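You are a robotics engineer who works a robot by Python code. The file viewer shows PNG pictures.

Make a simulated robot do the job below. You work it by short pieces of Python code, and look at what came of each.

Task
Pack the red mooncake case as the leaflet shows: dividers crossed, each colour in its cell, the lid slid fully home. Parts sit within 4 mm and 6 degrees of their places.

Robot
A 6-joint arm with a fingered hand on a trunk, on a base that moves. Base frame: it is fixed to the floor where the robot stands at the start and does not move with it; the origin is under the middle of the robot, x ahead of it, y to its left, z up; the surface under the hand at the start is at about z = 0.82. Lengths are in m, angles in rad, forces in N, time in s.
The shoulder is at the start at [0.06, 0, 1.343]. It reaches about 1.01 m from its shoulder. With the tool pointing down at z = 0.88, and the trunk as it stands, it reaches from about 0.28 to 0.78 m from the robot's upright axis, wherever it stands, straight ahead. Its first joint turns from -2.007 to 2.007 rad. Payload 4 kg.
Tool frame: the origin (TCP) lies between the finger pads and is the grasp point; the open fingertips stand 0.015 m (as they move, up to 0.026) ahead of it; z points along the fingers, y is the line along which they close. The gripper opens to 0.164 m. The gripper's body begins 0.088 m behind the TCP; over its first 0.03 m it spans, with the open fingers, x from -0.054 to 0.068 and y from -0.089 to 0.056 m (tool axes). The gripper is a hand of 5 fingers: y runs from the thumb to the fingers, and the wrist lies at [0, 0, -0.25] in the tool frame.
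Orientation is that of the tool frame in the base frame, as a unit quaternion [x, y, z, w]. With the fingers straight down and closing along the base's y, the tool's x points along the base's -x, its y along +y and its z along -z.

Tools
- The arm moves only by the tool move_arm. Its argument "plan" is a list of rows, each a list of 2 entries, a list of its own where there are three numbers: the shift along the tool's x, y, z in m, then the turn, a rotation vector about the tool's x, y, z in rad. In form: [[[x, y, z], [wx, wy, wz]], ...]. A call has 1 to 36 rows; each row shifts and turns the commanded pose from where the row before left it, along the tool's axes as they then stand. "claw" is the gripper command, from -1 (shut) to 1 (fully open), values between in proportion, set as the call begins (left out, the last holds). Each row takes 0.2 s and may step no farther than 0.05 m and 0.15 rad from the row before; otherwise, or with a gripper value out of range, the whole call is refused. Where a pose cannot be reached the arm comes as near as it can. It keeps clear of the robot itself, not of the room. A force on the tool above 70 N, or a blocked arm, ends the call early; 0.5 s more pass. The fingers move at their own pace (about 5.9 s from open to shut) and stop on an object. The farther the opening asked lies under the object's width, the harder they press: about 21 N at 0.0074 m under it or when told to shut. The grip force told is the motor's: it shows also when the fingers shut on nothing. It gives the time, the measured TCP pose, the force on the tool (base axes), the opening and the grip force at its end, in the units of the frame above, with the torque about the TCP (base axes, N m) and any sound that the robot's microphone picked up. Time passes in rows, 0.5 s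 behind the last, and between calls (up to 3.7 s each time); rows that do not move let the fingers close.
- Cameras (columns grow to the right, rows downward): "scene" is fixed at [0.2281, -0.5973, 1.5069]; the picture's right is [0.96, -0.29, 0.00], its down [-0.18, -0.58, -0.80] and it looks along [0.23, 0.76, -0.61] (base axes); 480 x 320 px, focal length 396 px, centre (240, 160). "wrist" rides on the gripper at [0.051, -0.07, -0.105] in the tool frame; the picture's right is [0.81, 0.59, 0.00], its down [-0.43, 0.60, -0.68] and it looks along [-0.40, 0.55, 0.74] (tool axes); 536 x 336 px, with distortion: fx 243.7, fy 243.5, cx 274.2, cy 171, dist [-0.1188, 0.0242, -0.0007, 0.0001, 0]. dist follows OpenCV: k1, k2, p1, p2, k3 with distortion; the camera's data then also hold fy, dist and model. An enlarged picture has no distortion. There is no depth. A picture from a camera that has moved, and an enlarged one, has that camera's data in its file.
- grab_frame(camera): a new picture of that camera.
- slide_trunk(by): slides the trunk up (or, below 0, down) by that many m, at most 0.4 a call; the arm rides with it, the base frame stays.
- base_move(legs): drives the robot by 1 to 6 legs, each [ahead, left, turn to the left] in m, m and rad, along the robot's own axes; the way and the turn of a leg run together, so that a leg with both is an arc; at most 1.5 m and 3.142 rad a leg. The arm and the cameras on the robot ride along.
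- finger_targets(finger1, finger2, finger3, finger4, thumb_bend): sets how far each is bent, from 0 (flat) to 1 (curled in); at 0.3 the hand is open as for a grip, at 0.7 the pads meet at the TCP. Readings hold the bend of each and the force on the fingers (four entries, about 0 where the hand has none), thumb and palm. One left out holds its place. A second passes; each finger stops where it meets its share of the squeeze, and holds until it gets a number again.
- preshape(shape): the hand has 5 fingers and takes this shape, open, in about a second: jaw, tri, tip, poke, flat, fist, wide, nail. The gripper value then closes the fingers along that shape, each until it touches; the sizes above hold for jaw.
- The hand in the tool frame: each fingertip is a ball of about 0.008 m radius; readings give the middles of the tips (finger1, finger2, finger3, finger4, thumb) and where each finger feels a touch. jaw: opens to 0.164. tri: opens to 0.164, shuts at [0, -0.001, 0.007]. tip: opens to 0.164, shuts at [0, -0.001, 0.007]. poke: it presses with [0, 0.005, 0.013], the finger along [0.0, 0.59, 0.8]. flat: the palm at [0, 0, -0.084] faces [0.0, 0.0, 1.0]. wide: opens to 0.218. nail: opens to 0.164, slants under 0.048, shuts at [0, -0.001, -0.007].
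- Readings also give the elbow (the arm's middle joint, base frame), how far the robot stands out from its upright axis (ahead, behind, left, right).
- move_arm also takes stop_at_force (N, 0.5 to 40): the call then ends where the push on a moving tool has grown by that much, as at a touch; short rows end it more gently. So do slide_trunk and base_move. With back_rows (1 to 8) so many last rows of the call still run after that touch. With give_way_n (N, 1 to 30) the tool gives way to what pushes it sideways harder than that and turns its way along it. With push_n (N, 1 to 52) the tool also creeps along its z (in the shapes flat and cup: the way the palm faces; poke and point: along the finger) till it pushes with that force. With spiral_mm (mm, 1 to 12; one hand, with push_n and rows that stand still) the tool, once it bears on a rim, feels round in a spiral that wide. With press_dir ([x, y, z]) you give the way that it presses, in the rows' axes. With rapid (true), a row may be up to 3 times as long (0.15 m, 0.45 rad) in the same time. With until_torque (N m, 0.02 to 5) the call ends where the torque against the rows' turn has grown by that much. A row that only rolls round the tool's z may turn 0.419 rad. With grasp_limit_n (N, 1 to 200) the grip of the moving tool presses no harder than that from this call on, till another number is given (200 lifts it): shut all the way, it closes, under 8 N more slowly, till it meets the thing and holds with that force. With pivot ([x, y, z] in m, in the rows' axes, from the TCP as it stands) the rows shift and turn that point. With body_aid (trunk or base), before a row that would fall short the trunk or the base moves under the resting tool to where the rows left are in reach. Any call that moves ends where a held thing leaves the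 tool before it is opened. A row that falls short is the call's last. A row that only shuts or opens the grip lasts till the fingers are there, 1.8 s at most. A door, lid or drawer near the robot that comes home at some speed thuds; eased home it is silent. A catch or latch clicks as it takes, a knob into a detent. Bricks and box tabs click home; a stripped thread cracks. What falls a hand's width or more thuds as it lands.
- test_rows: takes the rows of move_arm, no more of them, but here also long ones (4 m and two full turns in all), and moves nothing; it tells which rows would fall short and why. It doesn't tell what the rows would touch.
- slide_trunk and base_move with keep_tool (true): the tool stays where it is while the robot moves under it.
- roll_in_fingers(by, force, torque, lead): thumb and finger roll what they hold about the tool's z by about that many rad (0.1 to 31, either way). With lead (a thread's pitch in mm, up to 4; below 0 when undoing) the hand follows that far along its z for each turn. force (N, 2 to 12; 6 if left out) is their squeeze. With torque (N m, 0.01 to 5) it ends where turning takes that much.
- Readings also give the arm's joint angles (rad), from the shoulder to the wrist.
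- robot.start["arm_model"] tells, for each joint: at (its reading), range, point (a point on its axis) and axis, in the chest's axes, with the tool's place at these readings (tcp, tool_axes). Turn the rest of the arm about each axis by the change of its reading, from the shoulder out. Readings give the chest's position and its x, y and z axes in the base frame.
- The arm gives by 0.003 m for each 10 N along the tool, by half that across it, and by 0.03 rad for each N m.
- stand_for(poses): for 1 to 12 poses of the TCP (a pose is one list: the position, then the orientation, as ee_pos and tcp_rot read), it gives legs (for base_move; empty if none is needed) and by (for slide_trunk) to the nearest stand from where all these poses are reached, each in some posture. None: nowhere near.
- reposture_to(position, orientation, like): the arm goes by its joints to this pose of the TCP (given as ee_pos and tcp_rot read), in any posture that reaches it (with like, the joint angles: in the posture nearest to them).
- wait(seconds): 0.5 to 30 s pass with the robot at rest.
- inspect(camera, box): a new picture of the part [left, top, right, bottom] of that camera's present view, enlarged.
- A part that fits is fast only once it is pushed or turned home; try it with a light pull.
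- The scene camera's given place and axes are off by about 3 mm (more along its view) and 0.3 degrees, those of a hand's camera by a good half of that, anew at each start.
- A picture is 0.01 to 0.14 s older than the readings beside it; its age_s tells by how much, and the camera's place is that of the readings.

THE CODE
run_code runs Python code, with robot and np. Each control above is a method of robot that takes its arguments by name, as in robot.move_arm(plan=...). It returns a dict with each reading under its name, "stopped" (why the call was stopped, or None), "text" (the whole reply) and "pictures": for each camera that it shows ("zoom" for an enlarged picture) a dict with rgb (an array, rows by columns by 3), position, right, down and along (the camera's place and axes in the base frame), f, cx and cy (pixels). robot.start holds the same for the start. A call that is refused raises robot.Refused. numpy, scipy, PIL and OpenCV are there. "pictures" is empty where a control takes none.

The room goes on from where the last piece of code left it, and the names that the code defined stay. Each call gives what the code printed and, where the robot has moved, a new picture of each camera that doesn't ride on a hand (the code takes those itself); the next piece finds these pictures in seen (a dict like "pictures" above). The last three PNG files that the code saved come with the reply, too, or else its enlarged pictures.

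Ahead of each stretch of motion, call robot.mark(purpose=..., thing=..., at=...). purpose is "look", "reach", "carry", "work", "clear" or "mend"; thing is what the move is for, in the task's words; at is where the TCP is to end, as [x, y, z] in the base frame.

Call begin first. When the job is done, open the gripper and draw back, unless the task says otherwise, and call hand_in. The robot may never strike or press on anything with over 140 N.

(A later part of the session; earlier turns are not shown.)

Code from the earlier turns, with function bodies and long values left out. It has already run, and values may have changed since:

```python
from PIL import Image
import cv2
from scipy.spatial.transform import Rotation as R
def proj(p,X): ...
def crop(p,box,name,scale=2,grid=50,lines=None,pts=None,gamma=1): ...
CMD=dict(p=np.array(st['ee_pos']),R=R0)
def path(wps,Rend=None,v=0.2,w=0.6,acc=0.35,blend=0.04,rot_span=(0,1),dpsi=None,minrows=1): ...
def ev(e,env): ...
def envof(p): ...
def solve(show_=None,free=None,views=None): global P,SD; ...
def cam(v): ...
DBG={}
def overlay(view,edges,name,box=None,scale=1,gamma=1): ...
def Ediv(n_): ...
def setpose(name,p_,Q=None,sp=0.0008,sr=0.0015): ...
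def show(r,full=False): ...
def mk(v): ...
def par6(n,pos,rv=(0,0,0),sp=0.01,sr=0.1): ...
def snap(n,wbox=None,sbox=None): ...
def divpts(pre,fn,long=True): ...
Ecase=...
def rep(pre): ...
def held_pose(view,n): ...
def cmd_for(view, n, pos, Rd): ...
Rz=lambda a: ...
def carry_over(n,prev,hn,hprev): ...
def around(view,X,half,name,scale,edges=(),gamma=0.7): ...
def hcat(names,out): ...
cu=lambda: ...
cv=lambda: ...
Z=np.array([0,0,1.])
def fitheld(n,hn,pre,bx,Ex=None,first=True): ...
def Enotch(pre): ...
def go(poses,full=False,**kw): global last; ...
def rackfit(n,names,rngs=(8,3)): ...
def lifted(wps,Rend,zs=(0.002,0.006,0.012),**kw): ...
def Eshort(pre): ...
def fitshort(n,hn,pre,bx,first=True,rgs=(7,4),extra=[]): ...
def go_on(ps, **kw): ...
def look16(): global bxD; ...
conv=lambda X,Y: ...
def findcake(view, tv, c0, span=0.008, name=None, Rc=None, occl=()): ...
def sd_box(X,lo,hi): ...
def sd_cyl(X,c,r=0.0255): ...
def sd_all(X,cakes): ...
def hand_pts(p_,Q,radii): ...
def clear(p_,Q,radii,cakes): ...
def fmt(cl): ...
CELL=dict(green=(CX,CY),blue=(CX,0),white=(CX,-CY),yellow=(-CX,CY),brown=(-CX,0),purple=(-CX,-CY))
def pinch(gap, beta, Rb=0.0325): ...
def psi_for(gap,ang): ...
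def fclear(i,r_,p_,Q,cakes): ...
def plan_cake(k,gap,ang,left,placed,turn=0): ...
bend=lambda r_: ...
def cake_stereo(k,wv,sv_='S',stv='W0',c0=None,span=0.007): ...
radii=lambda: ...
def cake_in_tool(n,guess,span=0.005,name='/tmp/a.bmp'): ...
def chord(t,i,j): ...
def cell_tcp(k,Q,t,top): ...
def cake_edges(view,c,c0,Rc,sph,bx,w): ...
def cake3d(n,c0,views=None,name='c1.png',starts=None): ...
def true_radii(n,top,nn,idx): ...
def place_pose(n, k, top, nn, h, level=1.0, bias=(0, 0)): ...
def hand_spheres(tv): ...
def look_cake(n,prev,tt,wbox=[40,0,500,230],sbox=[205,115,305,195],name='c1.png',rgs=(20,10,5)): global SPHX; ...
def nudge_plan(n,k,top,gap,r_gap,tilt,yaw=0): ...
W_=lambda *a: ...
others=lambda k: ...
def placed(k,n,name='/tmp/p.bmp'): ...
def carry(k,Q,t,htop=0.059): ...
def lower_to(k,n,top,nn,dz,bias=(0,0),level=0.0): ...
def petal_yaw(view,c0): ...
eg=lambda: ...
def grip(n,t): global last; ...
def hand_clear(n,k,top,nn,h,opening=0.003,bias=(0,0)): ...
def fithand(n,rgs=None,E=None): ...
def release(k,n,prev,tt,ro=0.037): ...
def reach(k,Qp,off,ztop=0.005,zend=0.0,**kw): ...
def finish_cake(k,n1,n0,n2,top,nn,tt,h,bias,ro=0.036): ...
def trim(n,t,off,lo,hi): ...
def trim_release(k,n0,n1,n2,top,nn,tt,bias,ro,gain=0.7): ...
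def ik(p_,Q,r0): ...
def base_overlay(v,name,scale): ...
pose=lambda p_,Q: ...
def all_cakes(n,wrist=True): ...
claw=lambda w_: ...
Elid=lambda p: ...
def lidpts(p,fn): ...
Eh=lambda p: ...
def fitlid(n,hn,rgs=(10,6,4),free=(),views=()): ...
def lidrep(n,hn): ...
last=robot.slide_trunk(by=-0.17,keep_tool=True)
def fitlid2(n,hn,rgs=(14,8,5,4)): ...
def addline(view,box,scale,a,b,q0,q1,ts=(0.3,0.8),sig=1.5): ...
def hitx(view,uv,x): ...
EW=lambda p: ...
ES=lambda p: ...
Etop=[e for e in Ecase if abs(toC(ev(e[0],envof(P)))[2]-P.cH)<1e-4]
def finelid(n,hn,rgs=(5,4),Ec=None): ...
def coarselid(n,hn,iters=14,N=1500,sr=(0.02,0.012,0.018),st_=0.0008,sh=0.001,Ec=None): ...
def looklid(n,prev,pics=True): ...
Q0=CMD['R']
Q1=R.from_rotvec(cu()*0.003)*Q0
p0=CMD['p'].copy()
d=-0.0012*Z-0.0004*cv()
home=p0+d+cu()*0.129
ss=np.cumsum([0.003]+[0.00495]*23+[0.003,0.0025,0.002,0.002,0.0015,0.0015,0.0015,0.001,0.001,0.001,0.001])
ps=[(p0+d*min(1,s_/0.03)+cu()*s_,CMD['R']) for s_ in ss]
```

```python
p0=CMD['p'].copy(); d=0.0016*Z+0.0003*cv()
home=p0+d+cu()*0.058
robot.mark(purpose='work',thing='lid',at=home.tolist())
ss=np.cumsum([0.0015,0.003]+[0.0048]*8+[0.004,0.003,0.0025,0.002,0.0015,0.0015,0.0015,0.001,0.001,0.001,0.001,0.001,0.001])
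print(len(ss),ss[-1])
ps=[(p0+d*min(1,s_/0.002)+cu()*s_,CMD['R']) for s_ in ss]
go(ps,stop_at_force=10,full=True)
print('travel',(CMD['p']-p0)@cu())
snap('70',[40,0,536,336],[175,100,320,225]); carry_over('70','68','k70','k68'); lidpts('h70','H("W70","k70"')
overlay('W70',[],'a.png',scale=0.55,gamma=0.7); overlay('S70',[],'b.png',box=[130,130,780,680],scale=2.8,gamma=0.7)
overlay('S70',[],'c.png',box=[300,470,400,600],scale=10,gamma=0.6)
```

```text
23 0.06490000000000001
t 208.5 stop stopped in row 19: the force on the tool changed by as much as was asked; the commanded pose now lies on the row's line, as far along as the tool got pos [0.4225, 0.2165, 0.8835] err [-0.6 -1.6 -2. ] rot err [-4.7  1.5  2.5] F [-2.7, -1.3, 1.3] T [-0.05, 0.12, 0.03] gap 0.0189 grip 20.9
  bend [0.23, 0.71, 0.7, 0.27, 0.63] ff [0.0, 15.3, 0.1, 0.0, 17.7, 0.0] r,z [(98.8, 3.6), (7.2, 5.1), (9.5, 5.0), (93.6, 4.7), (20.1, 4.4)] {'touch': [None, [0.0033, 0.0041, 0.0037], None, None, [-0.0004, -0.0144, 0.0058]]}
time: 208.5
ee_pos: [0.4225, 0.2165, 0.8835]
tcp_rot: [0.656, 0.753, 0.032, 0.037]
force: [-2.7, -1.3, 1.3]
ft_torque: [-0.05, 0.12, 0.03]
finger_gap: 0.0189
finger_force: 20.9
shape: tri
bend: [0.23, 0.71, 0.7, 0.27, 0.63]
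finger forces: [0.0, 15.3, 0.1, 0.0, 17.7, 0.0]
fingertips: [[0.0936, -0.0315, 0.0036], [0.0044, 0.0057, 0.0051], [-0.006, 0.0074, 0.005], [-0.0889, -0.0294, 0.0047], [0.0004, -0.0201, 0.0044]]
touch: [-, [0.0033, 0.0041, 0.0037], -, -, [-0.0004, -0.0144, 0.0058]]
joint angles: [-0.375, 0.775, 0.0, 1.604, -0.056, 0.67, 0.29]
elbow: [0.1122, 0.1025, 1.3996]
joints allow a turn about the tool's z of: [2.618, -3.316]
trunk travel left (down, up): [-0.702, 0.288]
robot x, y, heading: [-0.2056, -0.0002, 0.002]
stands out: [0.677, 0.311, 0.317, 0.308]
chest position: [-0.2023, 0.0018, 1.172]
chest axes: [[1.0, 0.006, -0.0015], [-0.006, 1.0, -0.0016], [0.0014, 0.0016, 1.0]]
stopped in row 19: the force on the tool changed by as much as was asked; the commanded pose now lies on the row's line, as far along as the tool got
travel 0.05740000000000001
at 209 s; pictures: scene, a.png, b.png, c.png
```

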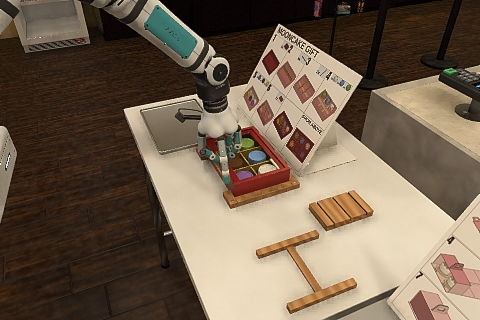

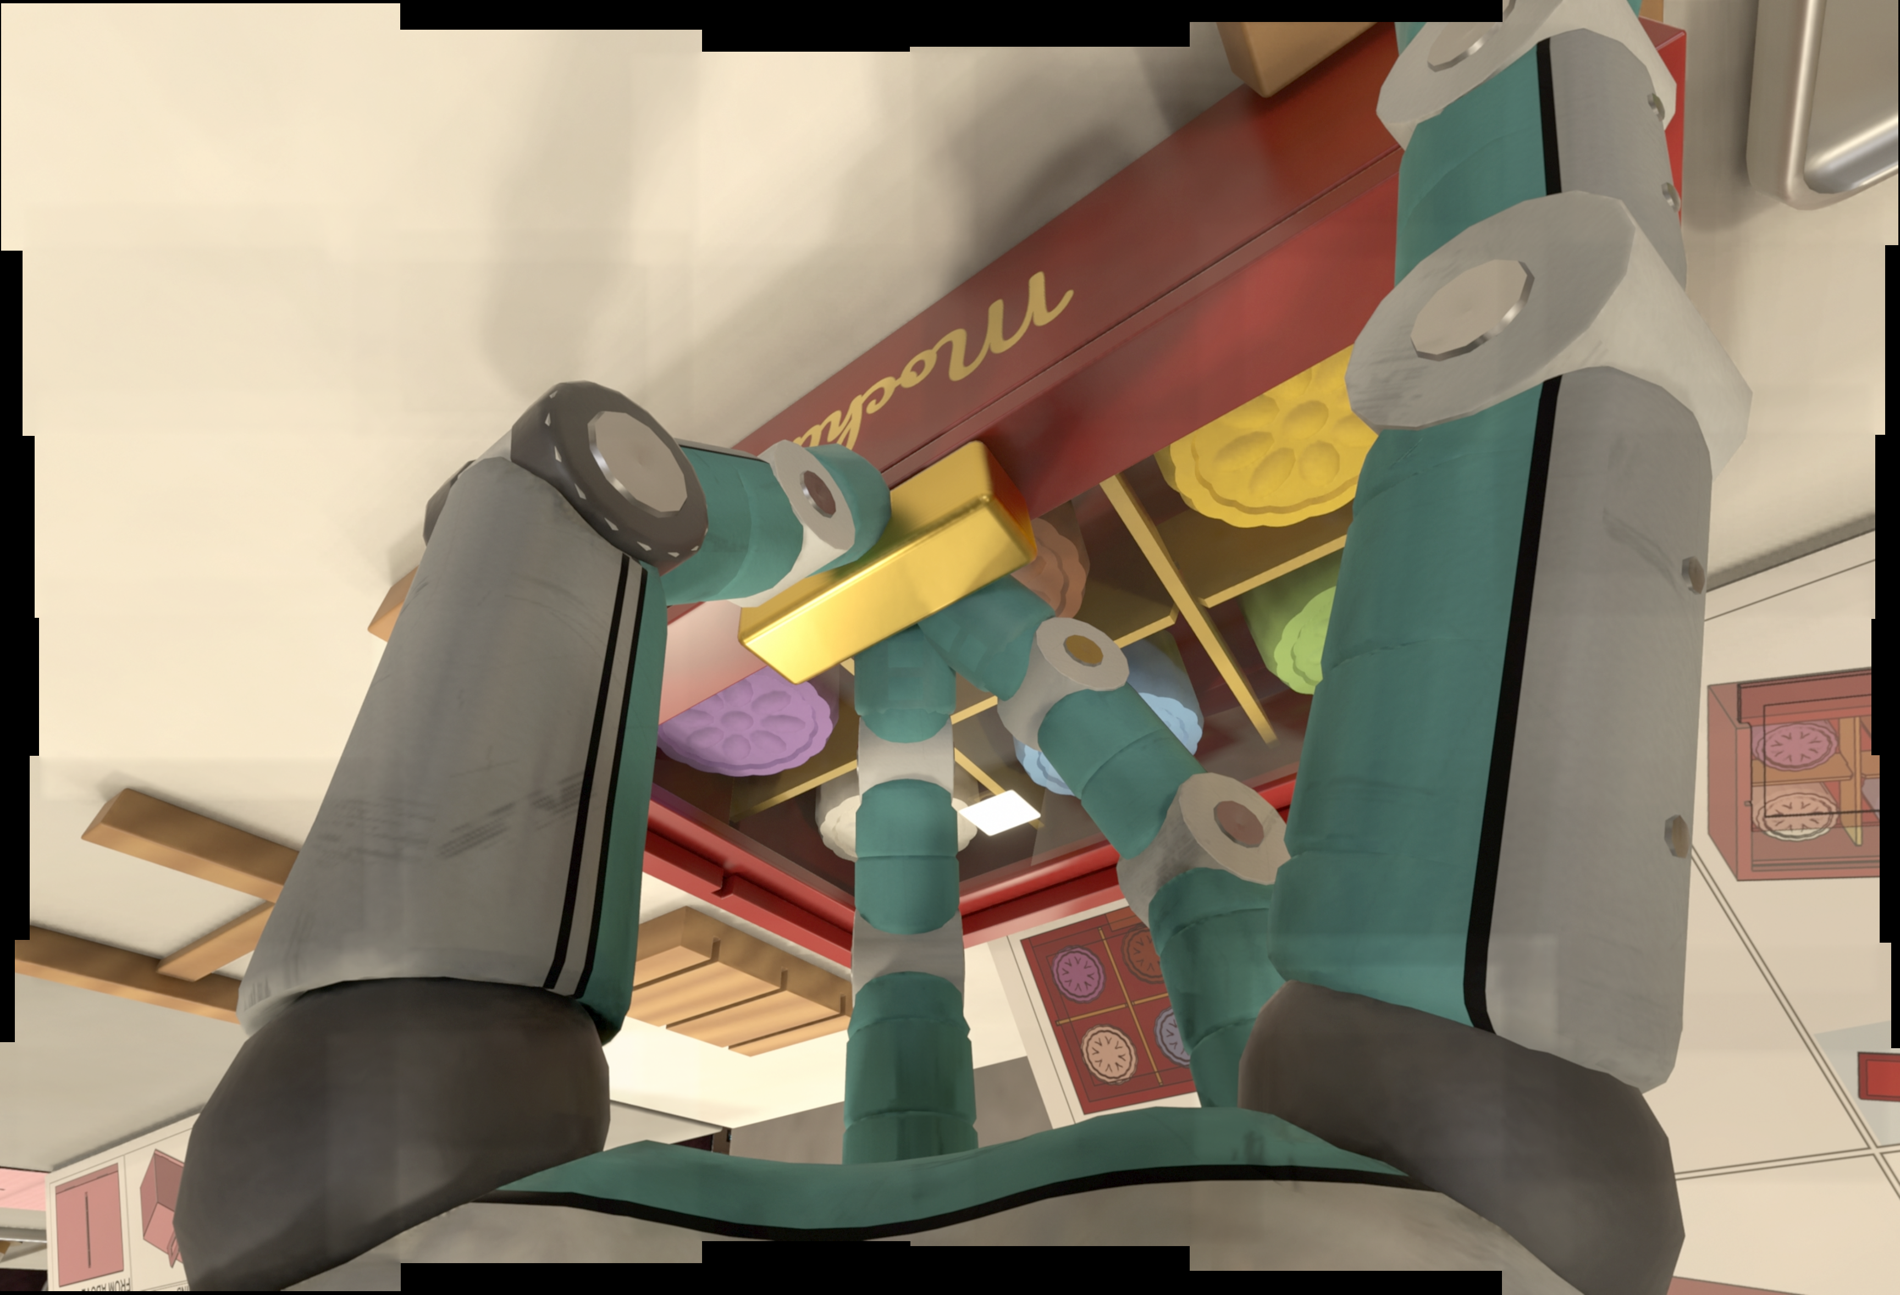

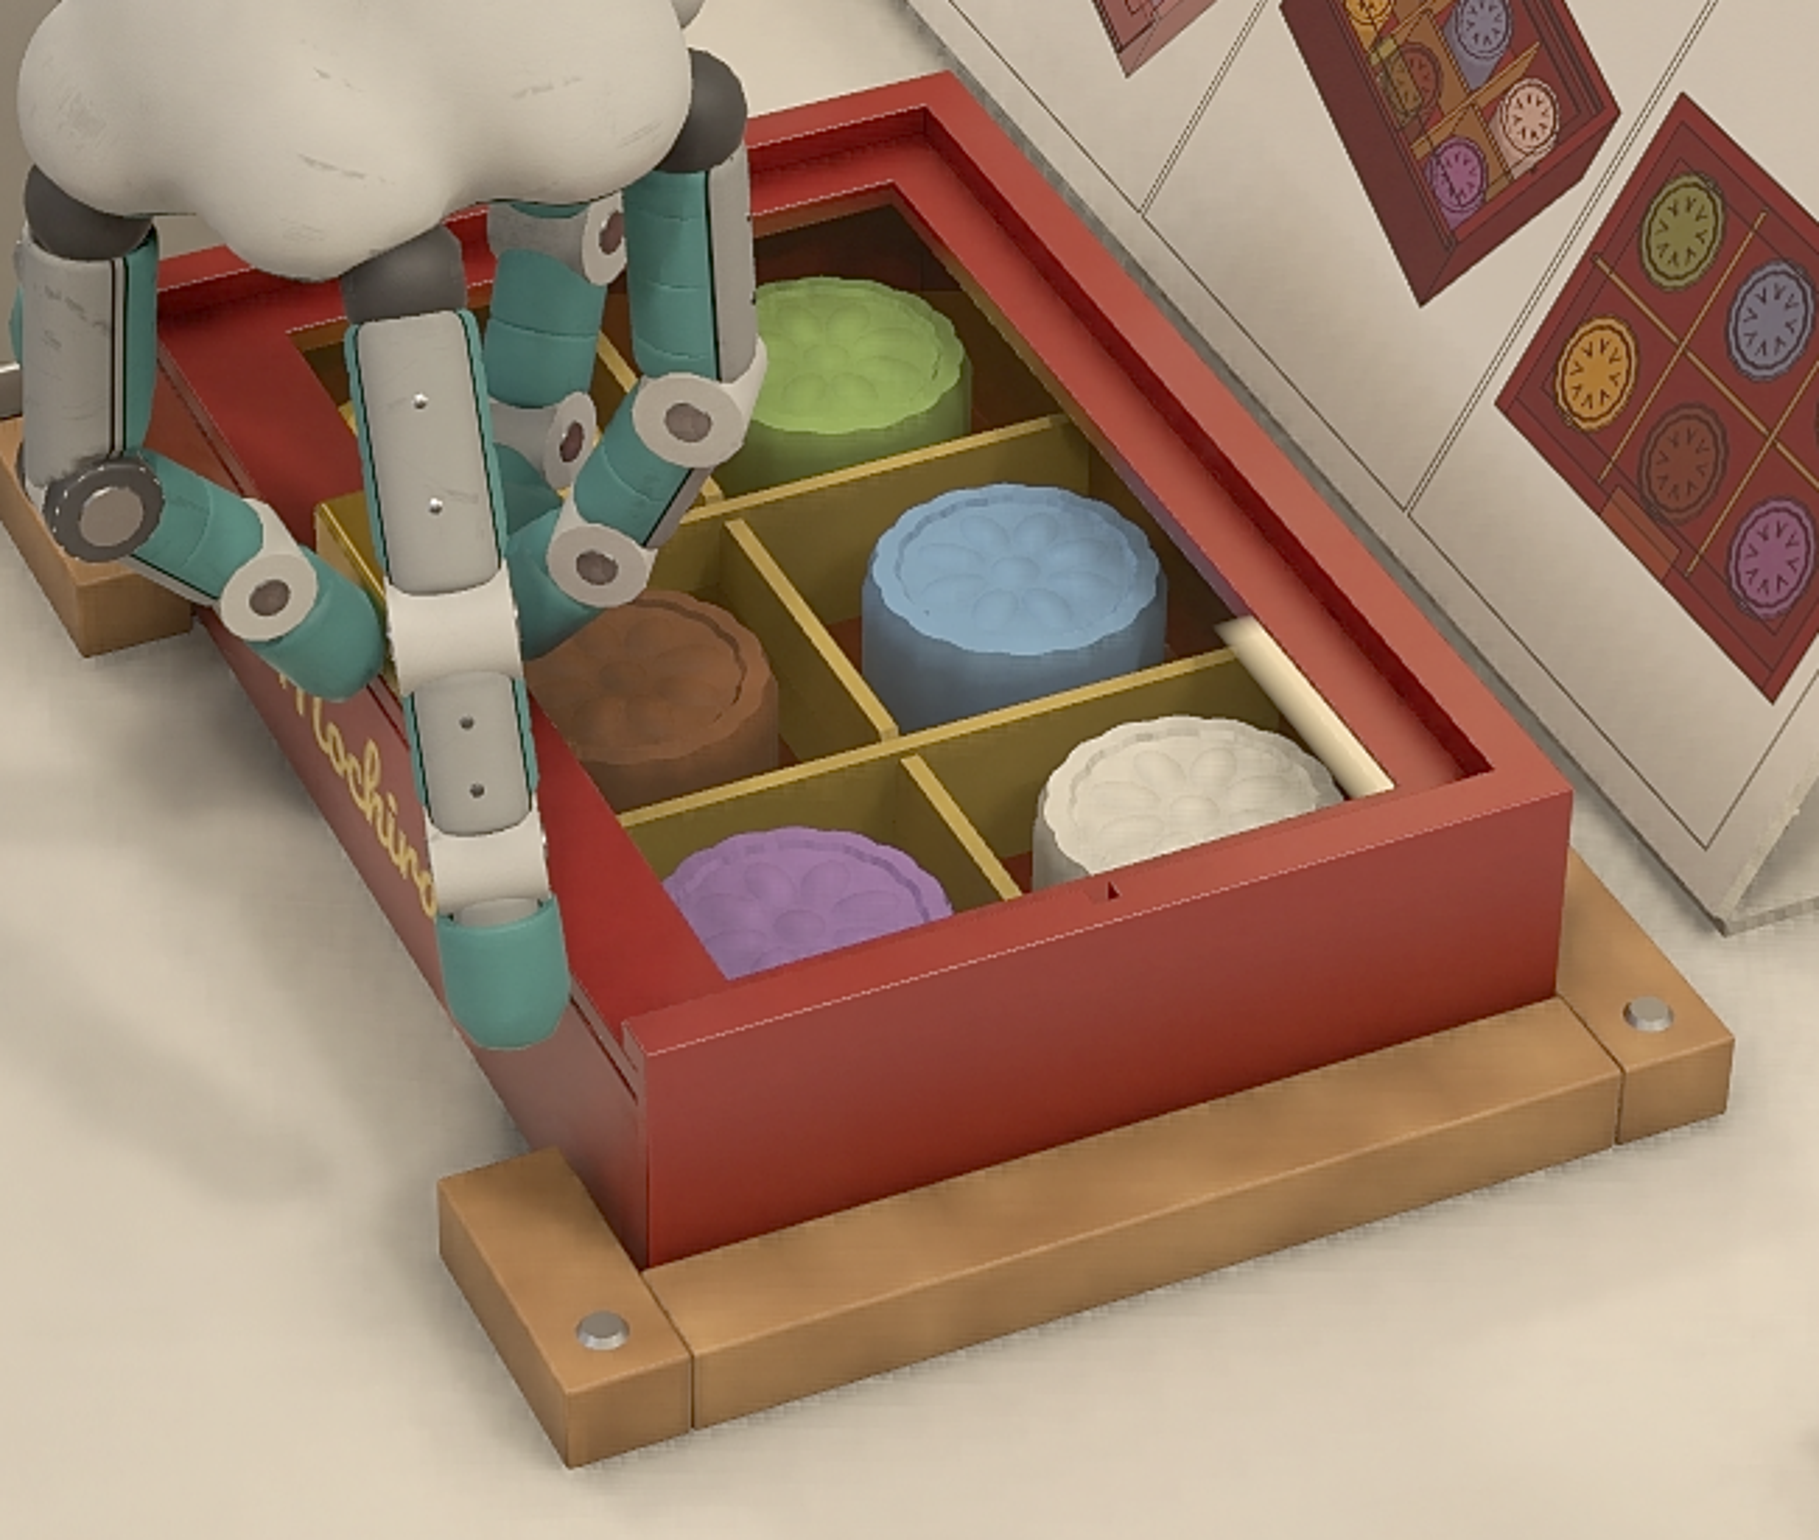

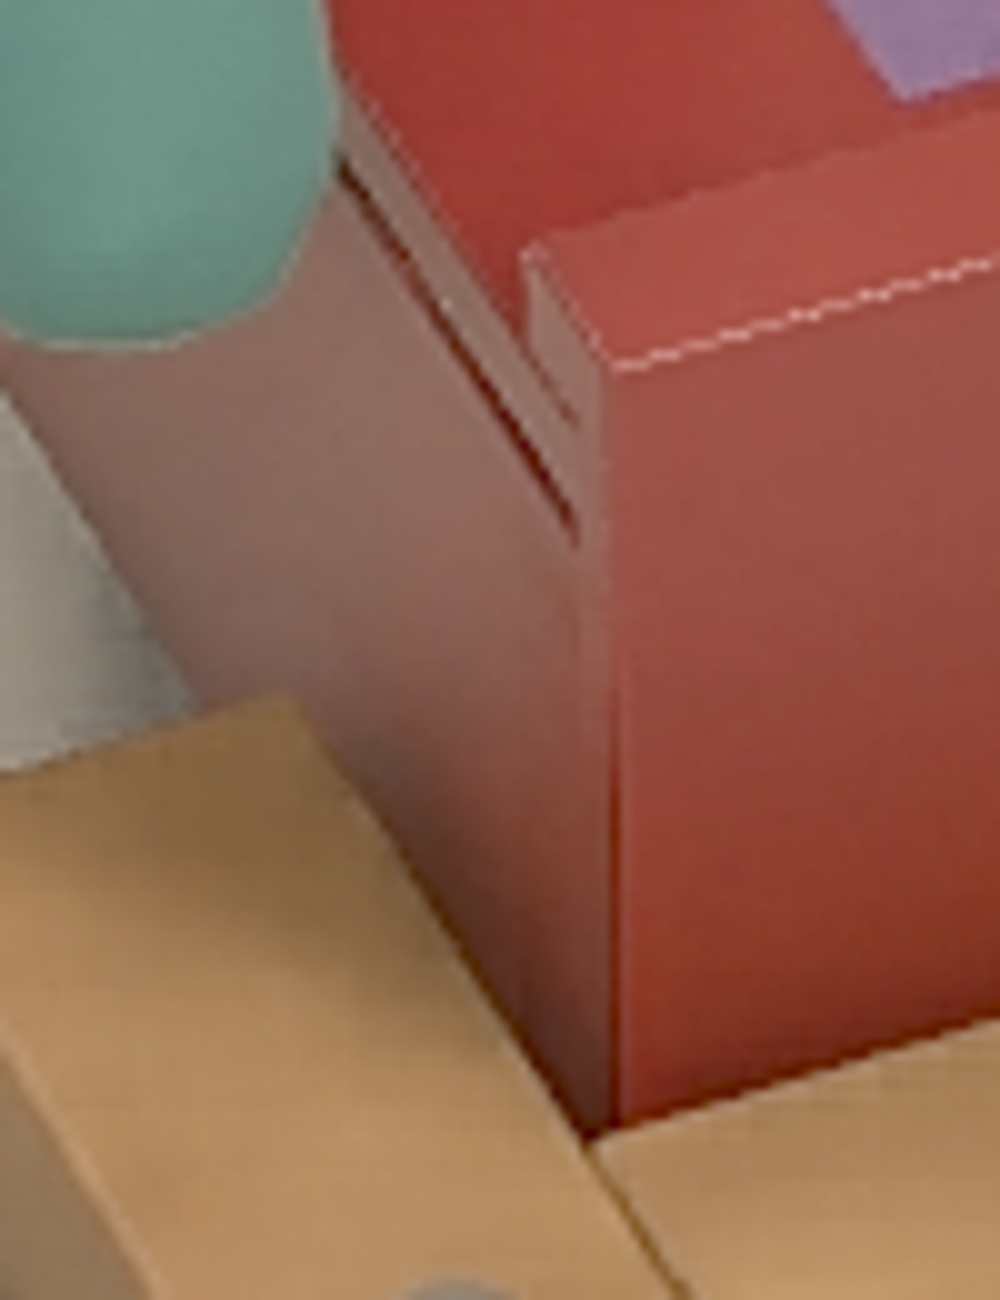

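```python
p0=CMD['p'].copy(); end=p0+0.15*Z-0.11*cu()
robot.mark(purpose='clear',thing='lid',at=end.tolist())
pre_=[(p0,CMD['R'])]*3+[(p0+z_*Z,CMD['R']) for z_ in (0.0005,0.0015)]
go(pre_,claw=claw(0.046))
if max(last['finger forces'])<1.5:
    go(path([p0+0.06*Z-0.002*cu(),end],v=0.15,acc=0.25,blend=0.03))
snap('71',[40,0,536,336],[175,100,320,225])
overlay('W71',[],'a.png',scale=0.55,gamma=0.8); overlay('S71',[],'b.png',box=[100,130,780,680],scale=2.8,gamma=0.7)
overlay('S71',[],'c.png',box=[300,470,400,600],scale=10,gamma=0.6)
```

```text
t 210.7 stop None pos [0.4232, 0.2198, 0.8831] err [ 0.1  1.7 -3.9] rot err [5.4 0.8 0.1] F [-0.2, -0.4, -0.3] T [0.0, 0.0, 0.0] gap 0.0451 grip 0.0
  bend [0.0, 0.59, 0.59, 0.0, 0.59] ff [0.1, 0.0, 0.0, 0.0, 0.0, 0.1] r,z [(117.0, -8.3), (30.2, 7.3), (30.6, 7.2), (119.0, -11.3), (32.5, 6.5)] {}
t 213.1 stop None pos [0.3162, 0.2073, 1.0345] err [ 2.3  2.6 -1. ] rot err [ 5.6 -2.1  0.1] F [-0.2, 0.0, -0.8] T [-0.01, -0.05, 0.01] gap 0.0451 grip 0.1
  bend [0.0, 0.59, 0.59, 0.0, 0.59] ff [0.0, 0.0, 0.0, 0.0, 0.0, 0.1] r,z [(117.0, -8.3), (30.2, 7.3), (30.6, 7.2), (119.0, -11.3), (32.5, 6.5)] {}
at 213 s; pictures: scene, a.png, b.png, c.png
```

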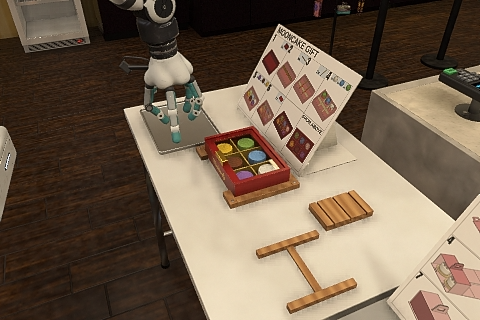

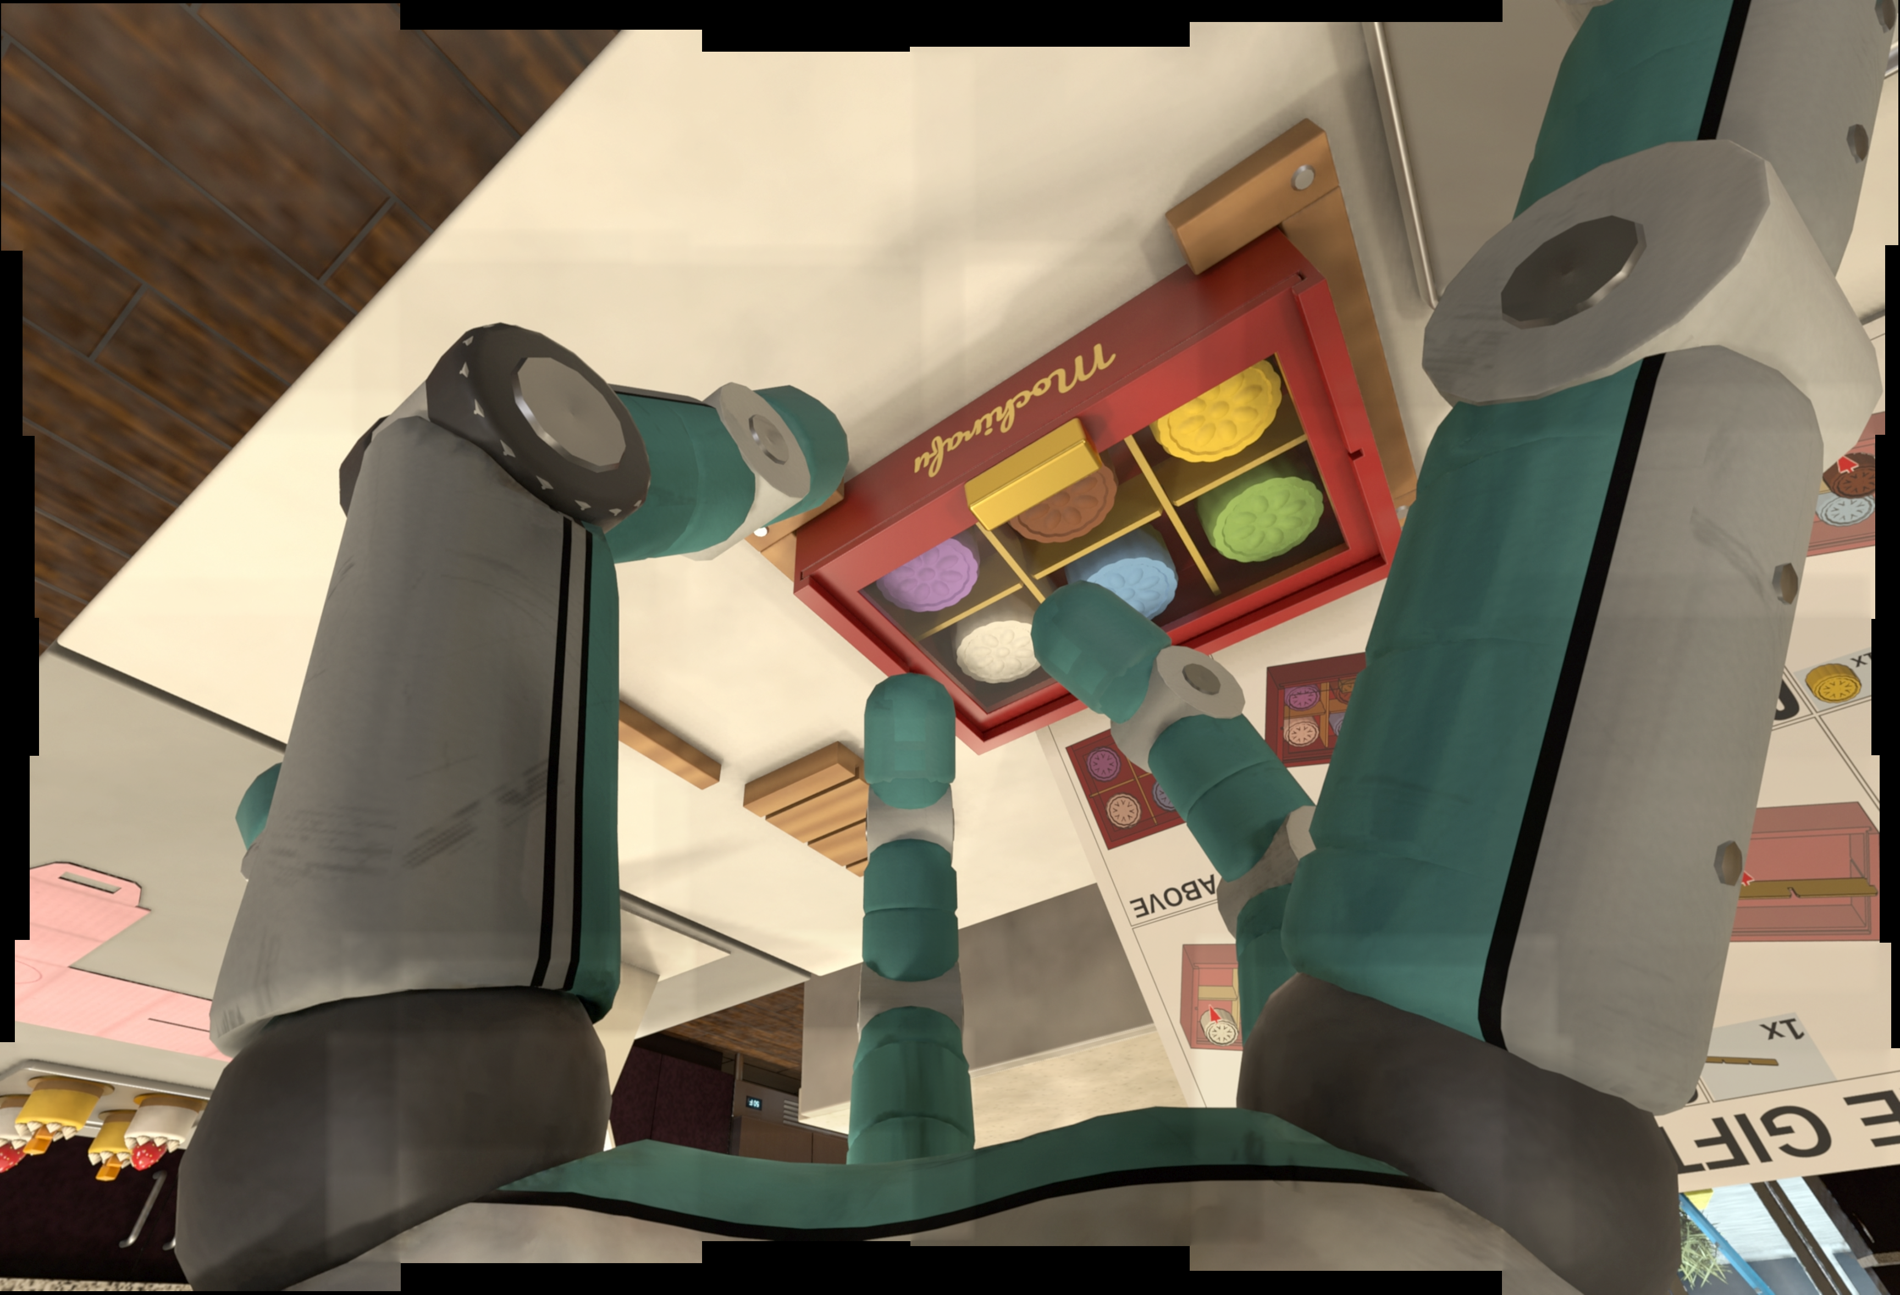

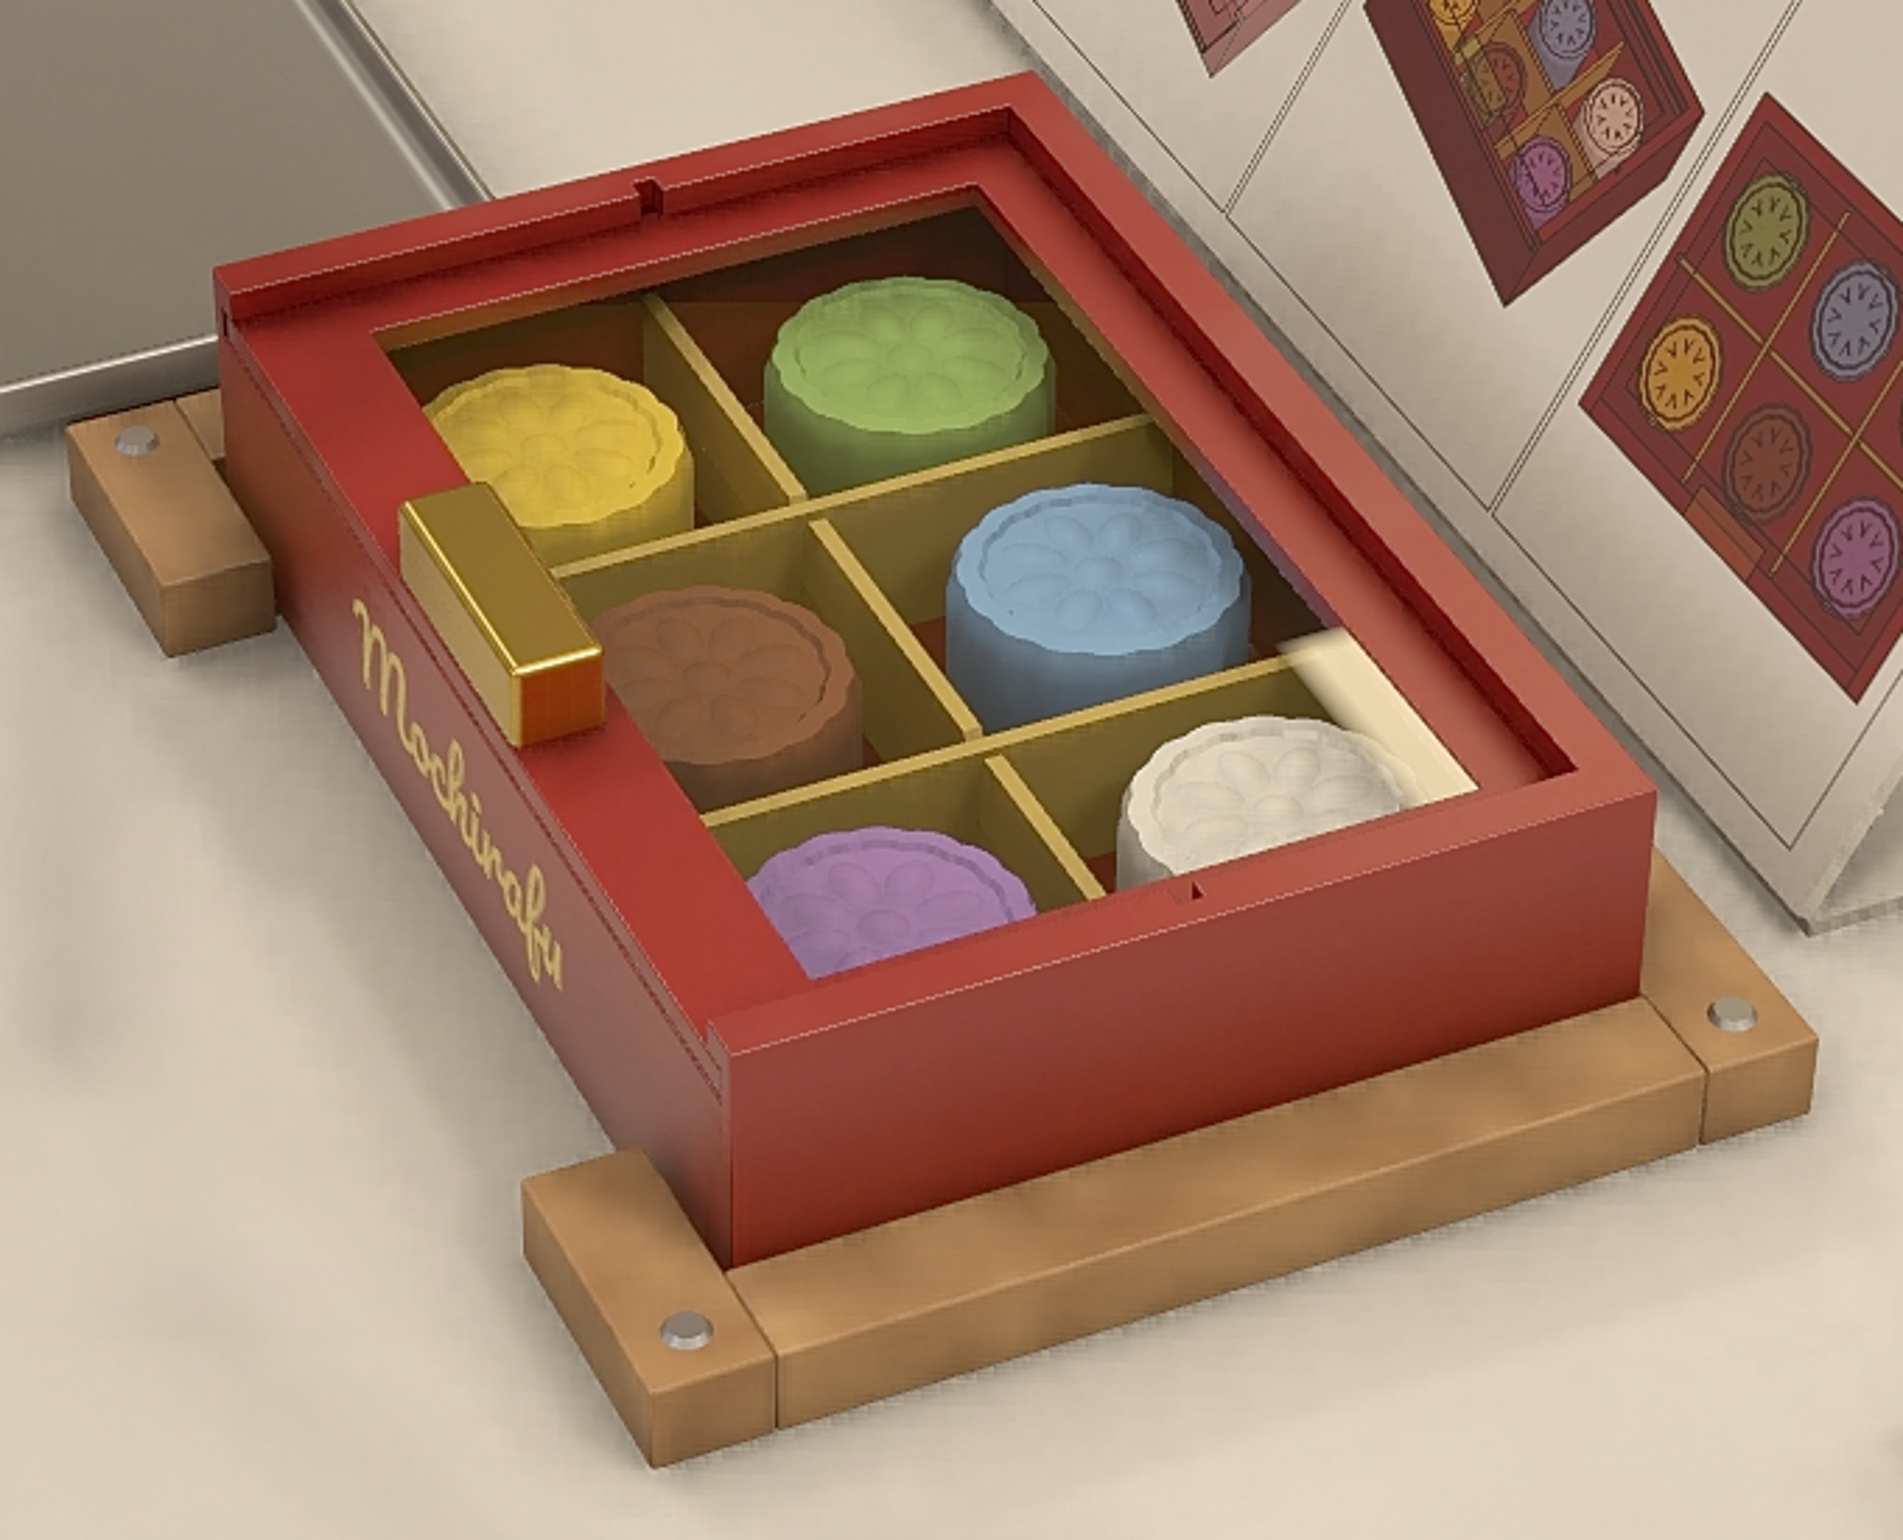

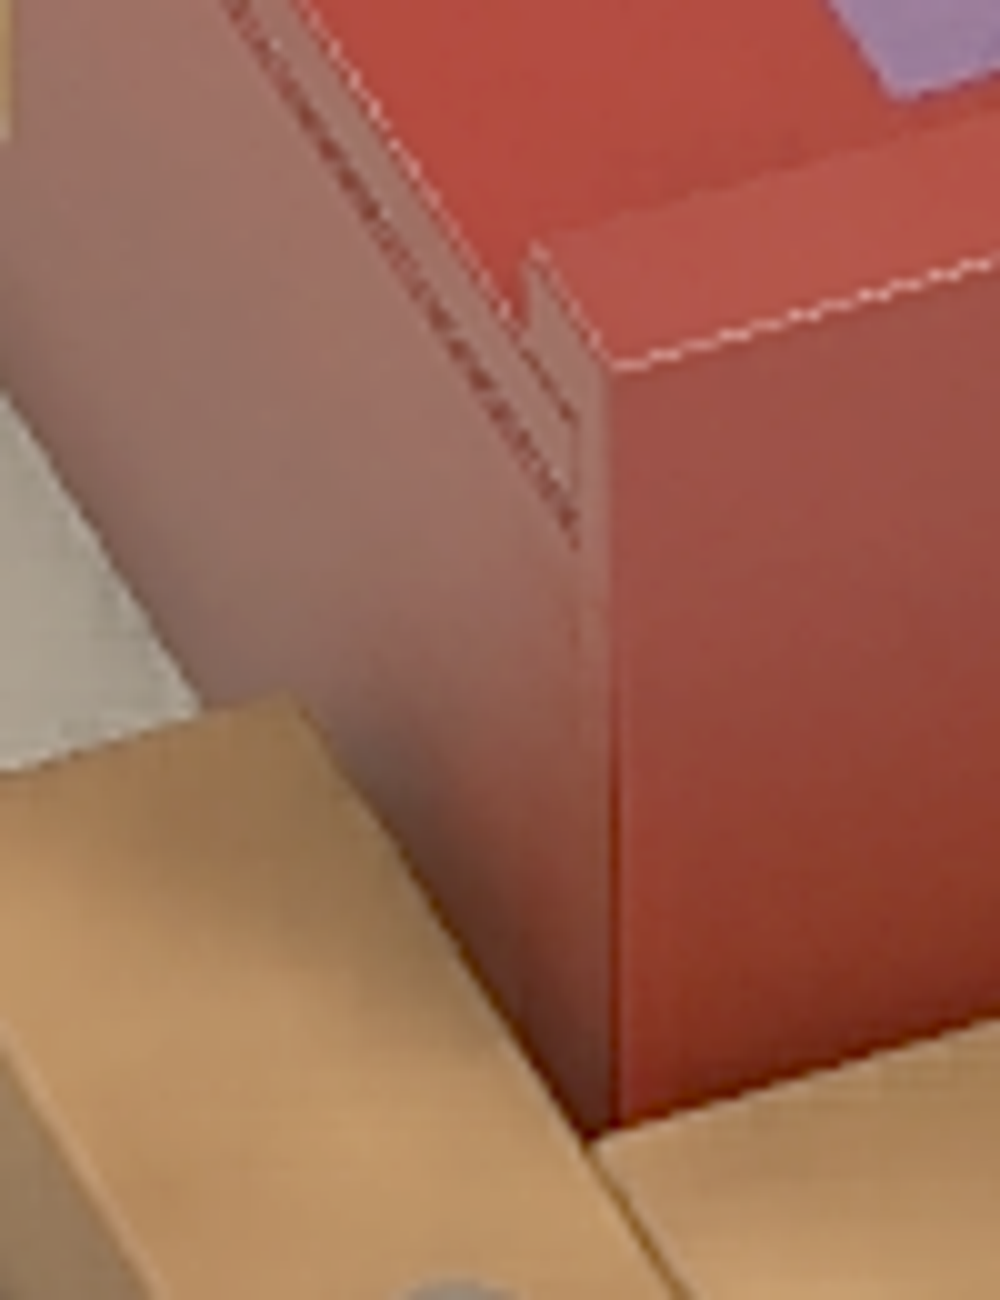

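```python
c0,c1=cam('S67'),cam('S71')
def shift(X,hw=(30,22)):
    q0=proj(c0,X); q1=proj(c1,X)
    def pat(c,q,w,h):
        a=cv2.getRectSubPix(np.log(c['rgb'].astype(np.float32).mean(2)+20),(2*w,2*h),(float(q[0]),float(q[1]))); a=a-cv2.GaussianBlur(a,(0,0),4)
        return cv2.resize(a,None,fx=5,fy=5,interpolation=cv2.INTER_CUBIC)
    m=cv2.matchTemplate(pat(c1,q1,hw[0]+12,hw[1]+12),pat(c0,q0,*hw),cv2.TM_CCOEFF_NORMED); j,i=np.unravel_index(m.argmax(),m.shape)
    dq=np.array([i,j])/5-12; J=np.array([proj(c1,X+1e-3*cu())-q1,proj(c1,X+1e-3*cv())-q1]).T
    return np.round(np.linalg.solve(J,dq),1),round(float(m.max()),2)
print(CELL)
for nm,X in [('case far L',P.C(P.cD,P.cL,P.cH)),('case far R',P.C(P.cD,-P.cL,P.cH)),('cross L',P.C(0,P.dN,0.0338)),('cross R',P.C(0,-P.dN,0.0338))]: print(nm,shift(X,(12,12)))
for nm,(u,v) in dict(green=(1,1),blue=(1,0),white=(1,-1),yellow=(-1,1),brown=(-1,0),purple=(-1,-1)).items(): print(nm,shift(P.C(u*0.0346,v*0.069+(0.012 if v<0 else 0),0.0338),(26,16 if v<0 else 28)))
```

```text
{'green': (np.float64(0.03464884587192334), np.float64(0.0691438606664303)), 'blue': (np.float64(0.03464884587192334), 0), 'white': (np.float64(0.03464884587192334), np.float64(-0.0691438606664303)), 'yellow': (np.float64(-0.03464884587192334), np.float64(0.0691438606664303)), 'brown': (np.float64(-0.03464884587192334), 0), 'purple': (np.float64(-0.03464884587192334), np.float64(-0.0691438606664303))}
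case far L (array([0.1, 0.4]), 0.84)
case far R (array([ 0. , -2.8]), 0.86)
cross L (array([ 1.6, -0. ]), 0.97)
cross R (array([1.7, 0.2]), 0.97)
green (array([1.3, 0.1]), 0.9)
blue (array([1.7, 0.3]), 0.58)
white (array([-3.1, -0.9]), 0.69)
yellow (array([1.8, 0.1]), 0.58)
brown (array([1.7, 0.1]), 0.67)
purple (array([1.5, 0.1]), 0.75)
at 213 s; pictures: none, as the robot has not moved
```

```python
print('white (left part)',shift(P.C(0.0346-0.008,-0.069+0.013,0.0338),(18,14)))
ims=[]
for c,dx in [(c0,0),(c1,0.0016)]:
    q=proj(c,P.C(0.0346+dx,-0.069,0.0338)); th=np.linspace(0,2*np.pi,60)
    ls=[[P.C(0.0346+dx+0.0225*np.cos(t),-0.0691+0.0225*np.sin(t),0.0338) for t in th]]+[[ev(a,envof(P))+cu()*dx,ev(b,envof(P))+cu()*dx] for a,b in Etop]
    crop(c,[q[0]-90,q[1]-80,q[0]+150,q[1]+70],'t.png',4,grid=0,lines=ls); ims.append(np.array(Image.open('t.png'))[:596,:956])
Image.fromarray(np.hstack(ims)).save('a.png')
```

```text
white (left part) (array([1.7, 0.2]), 0.81)
at 213 s; pictures: t.png, a.png
```

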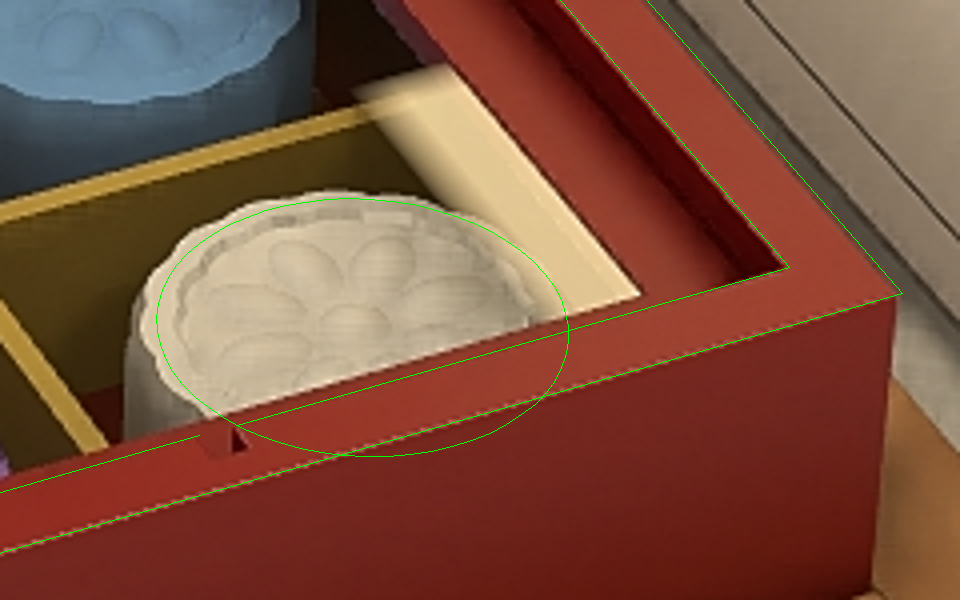

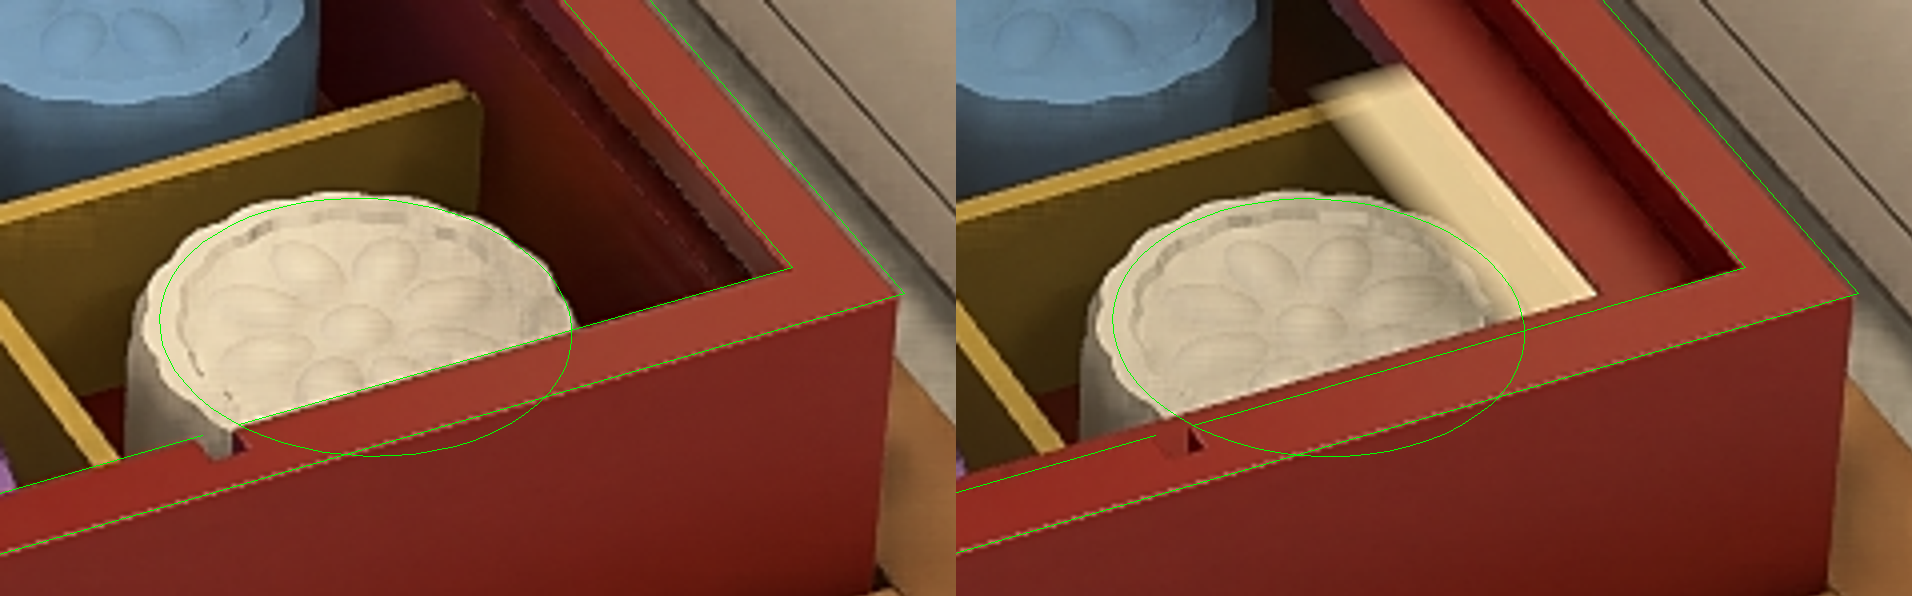

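Request:
hand_in()

```text
Handed in.
```

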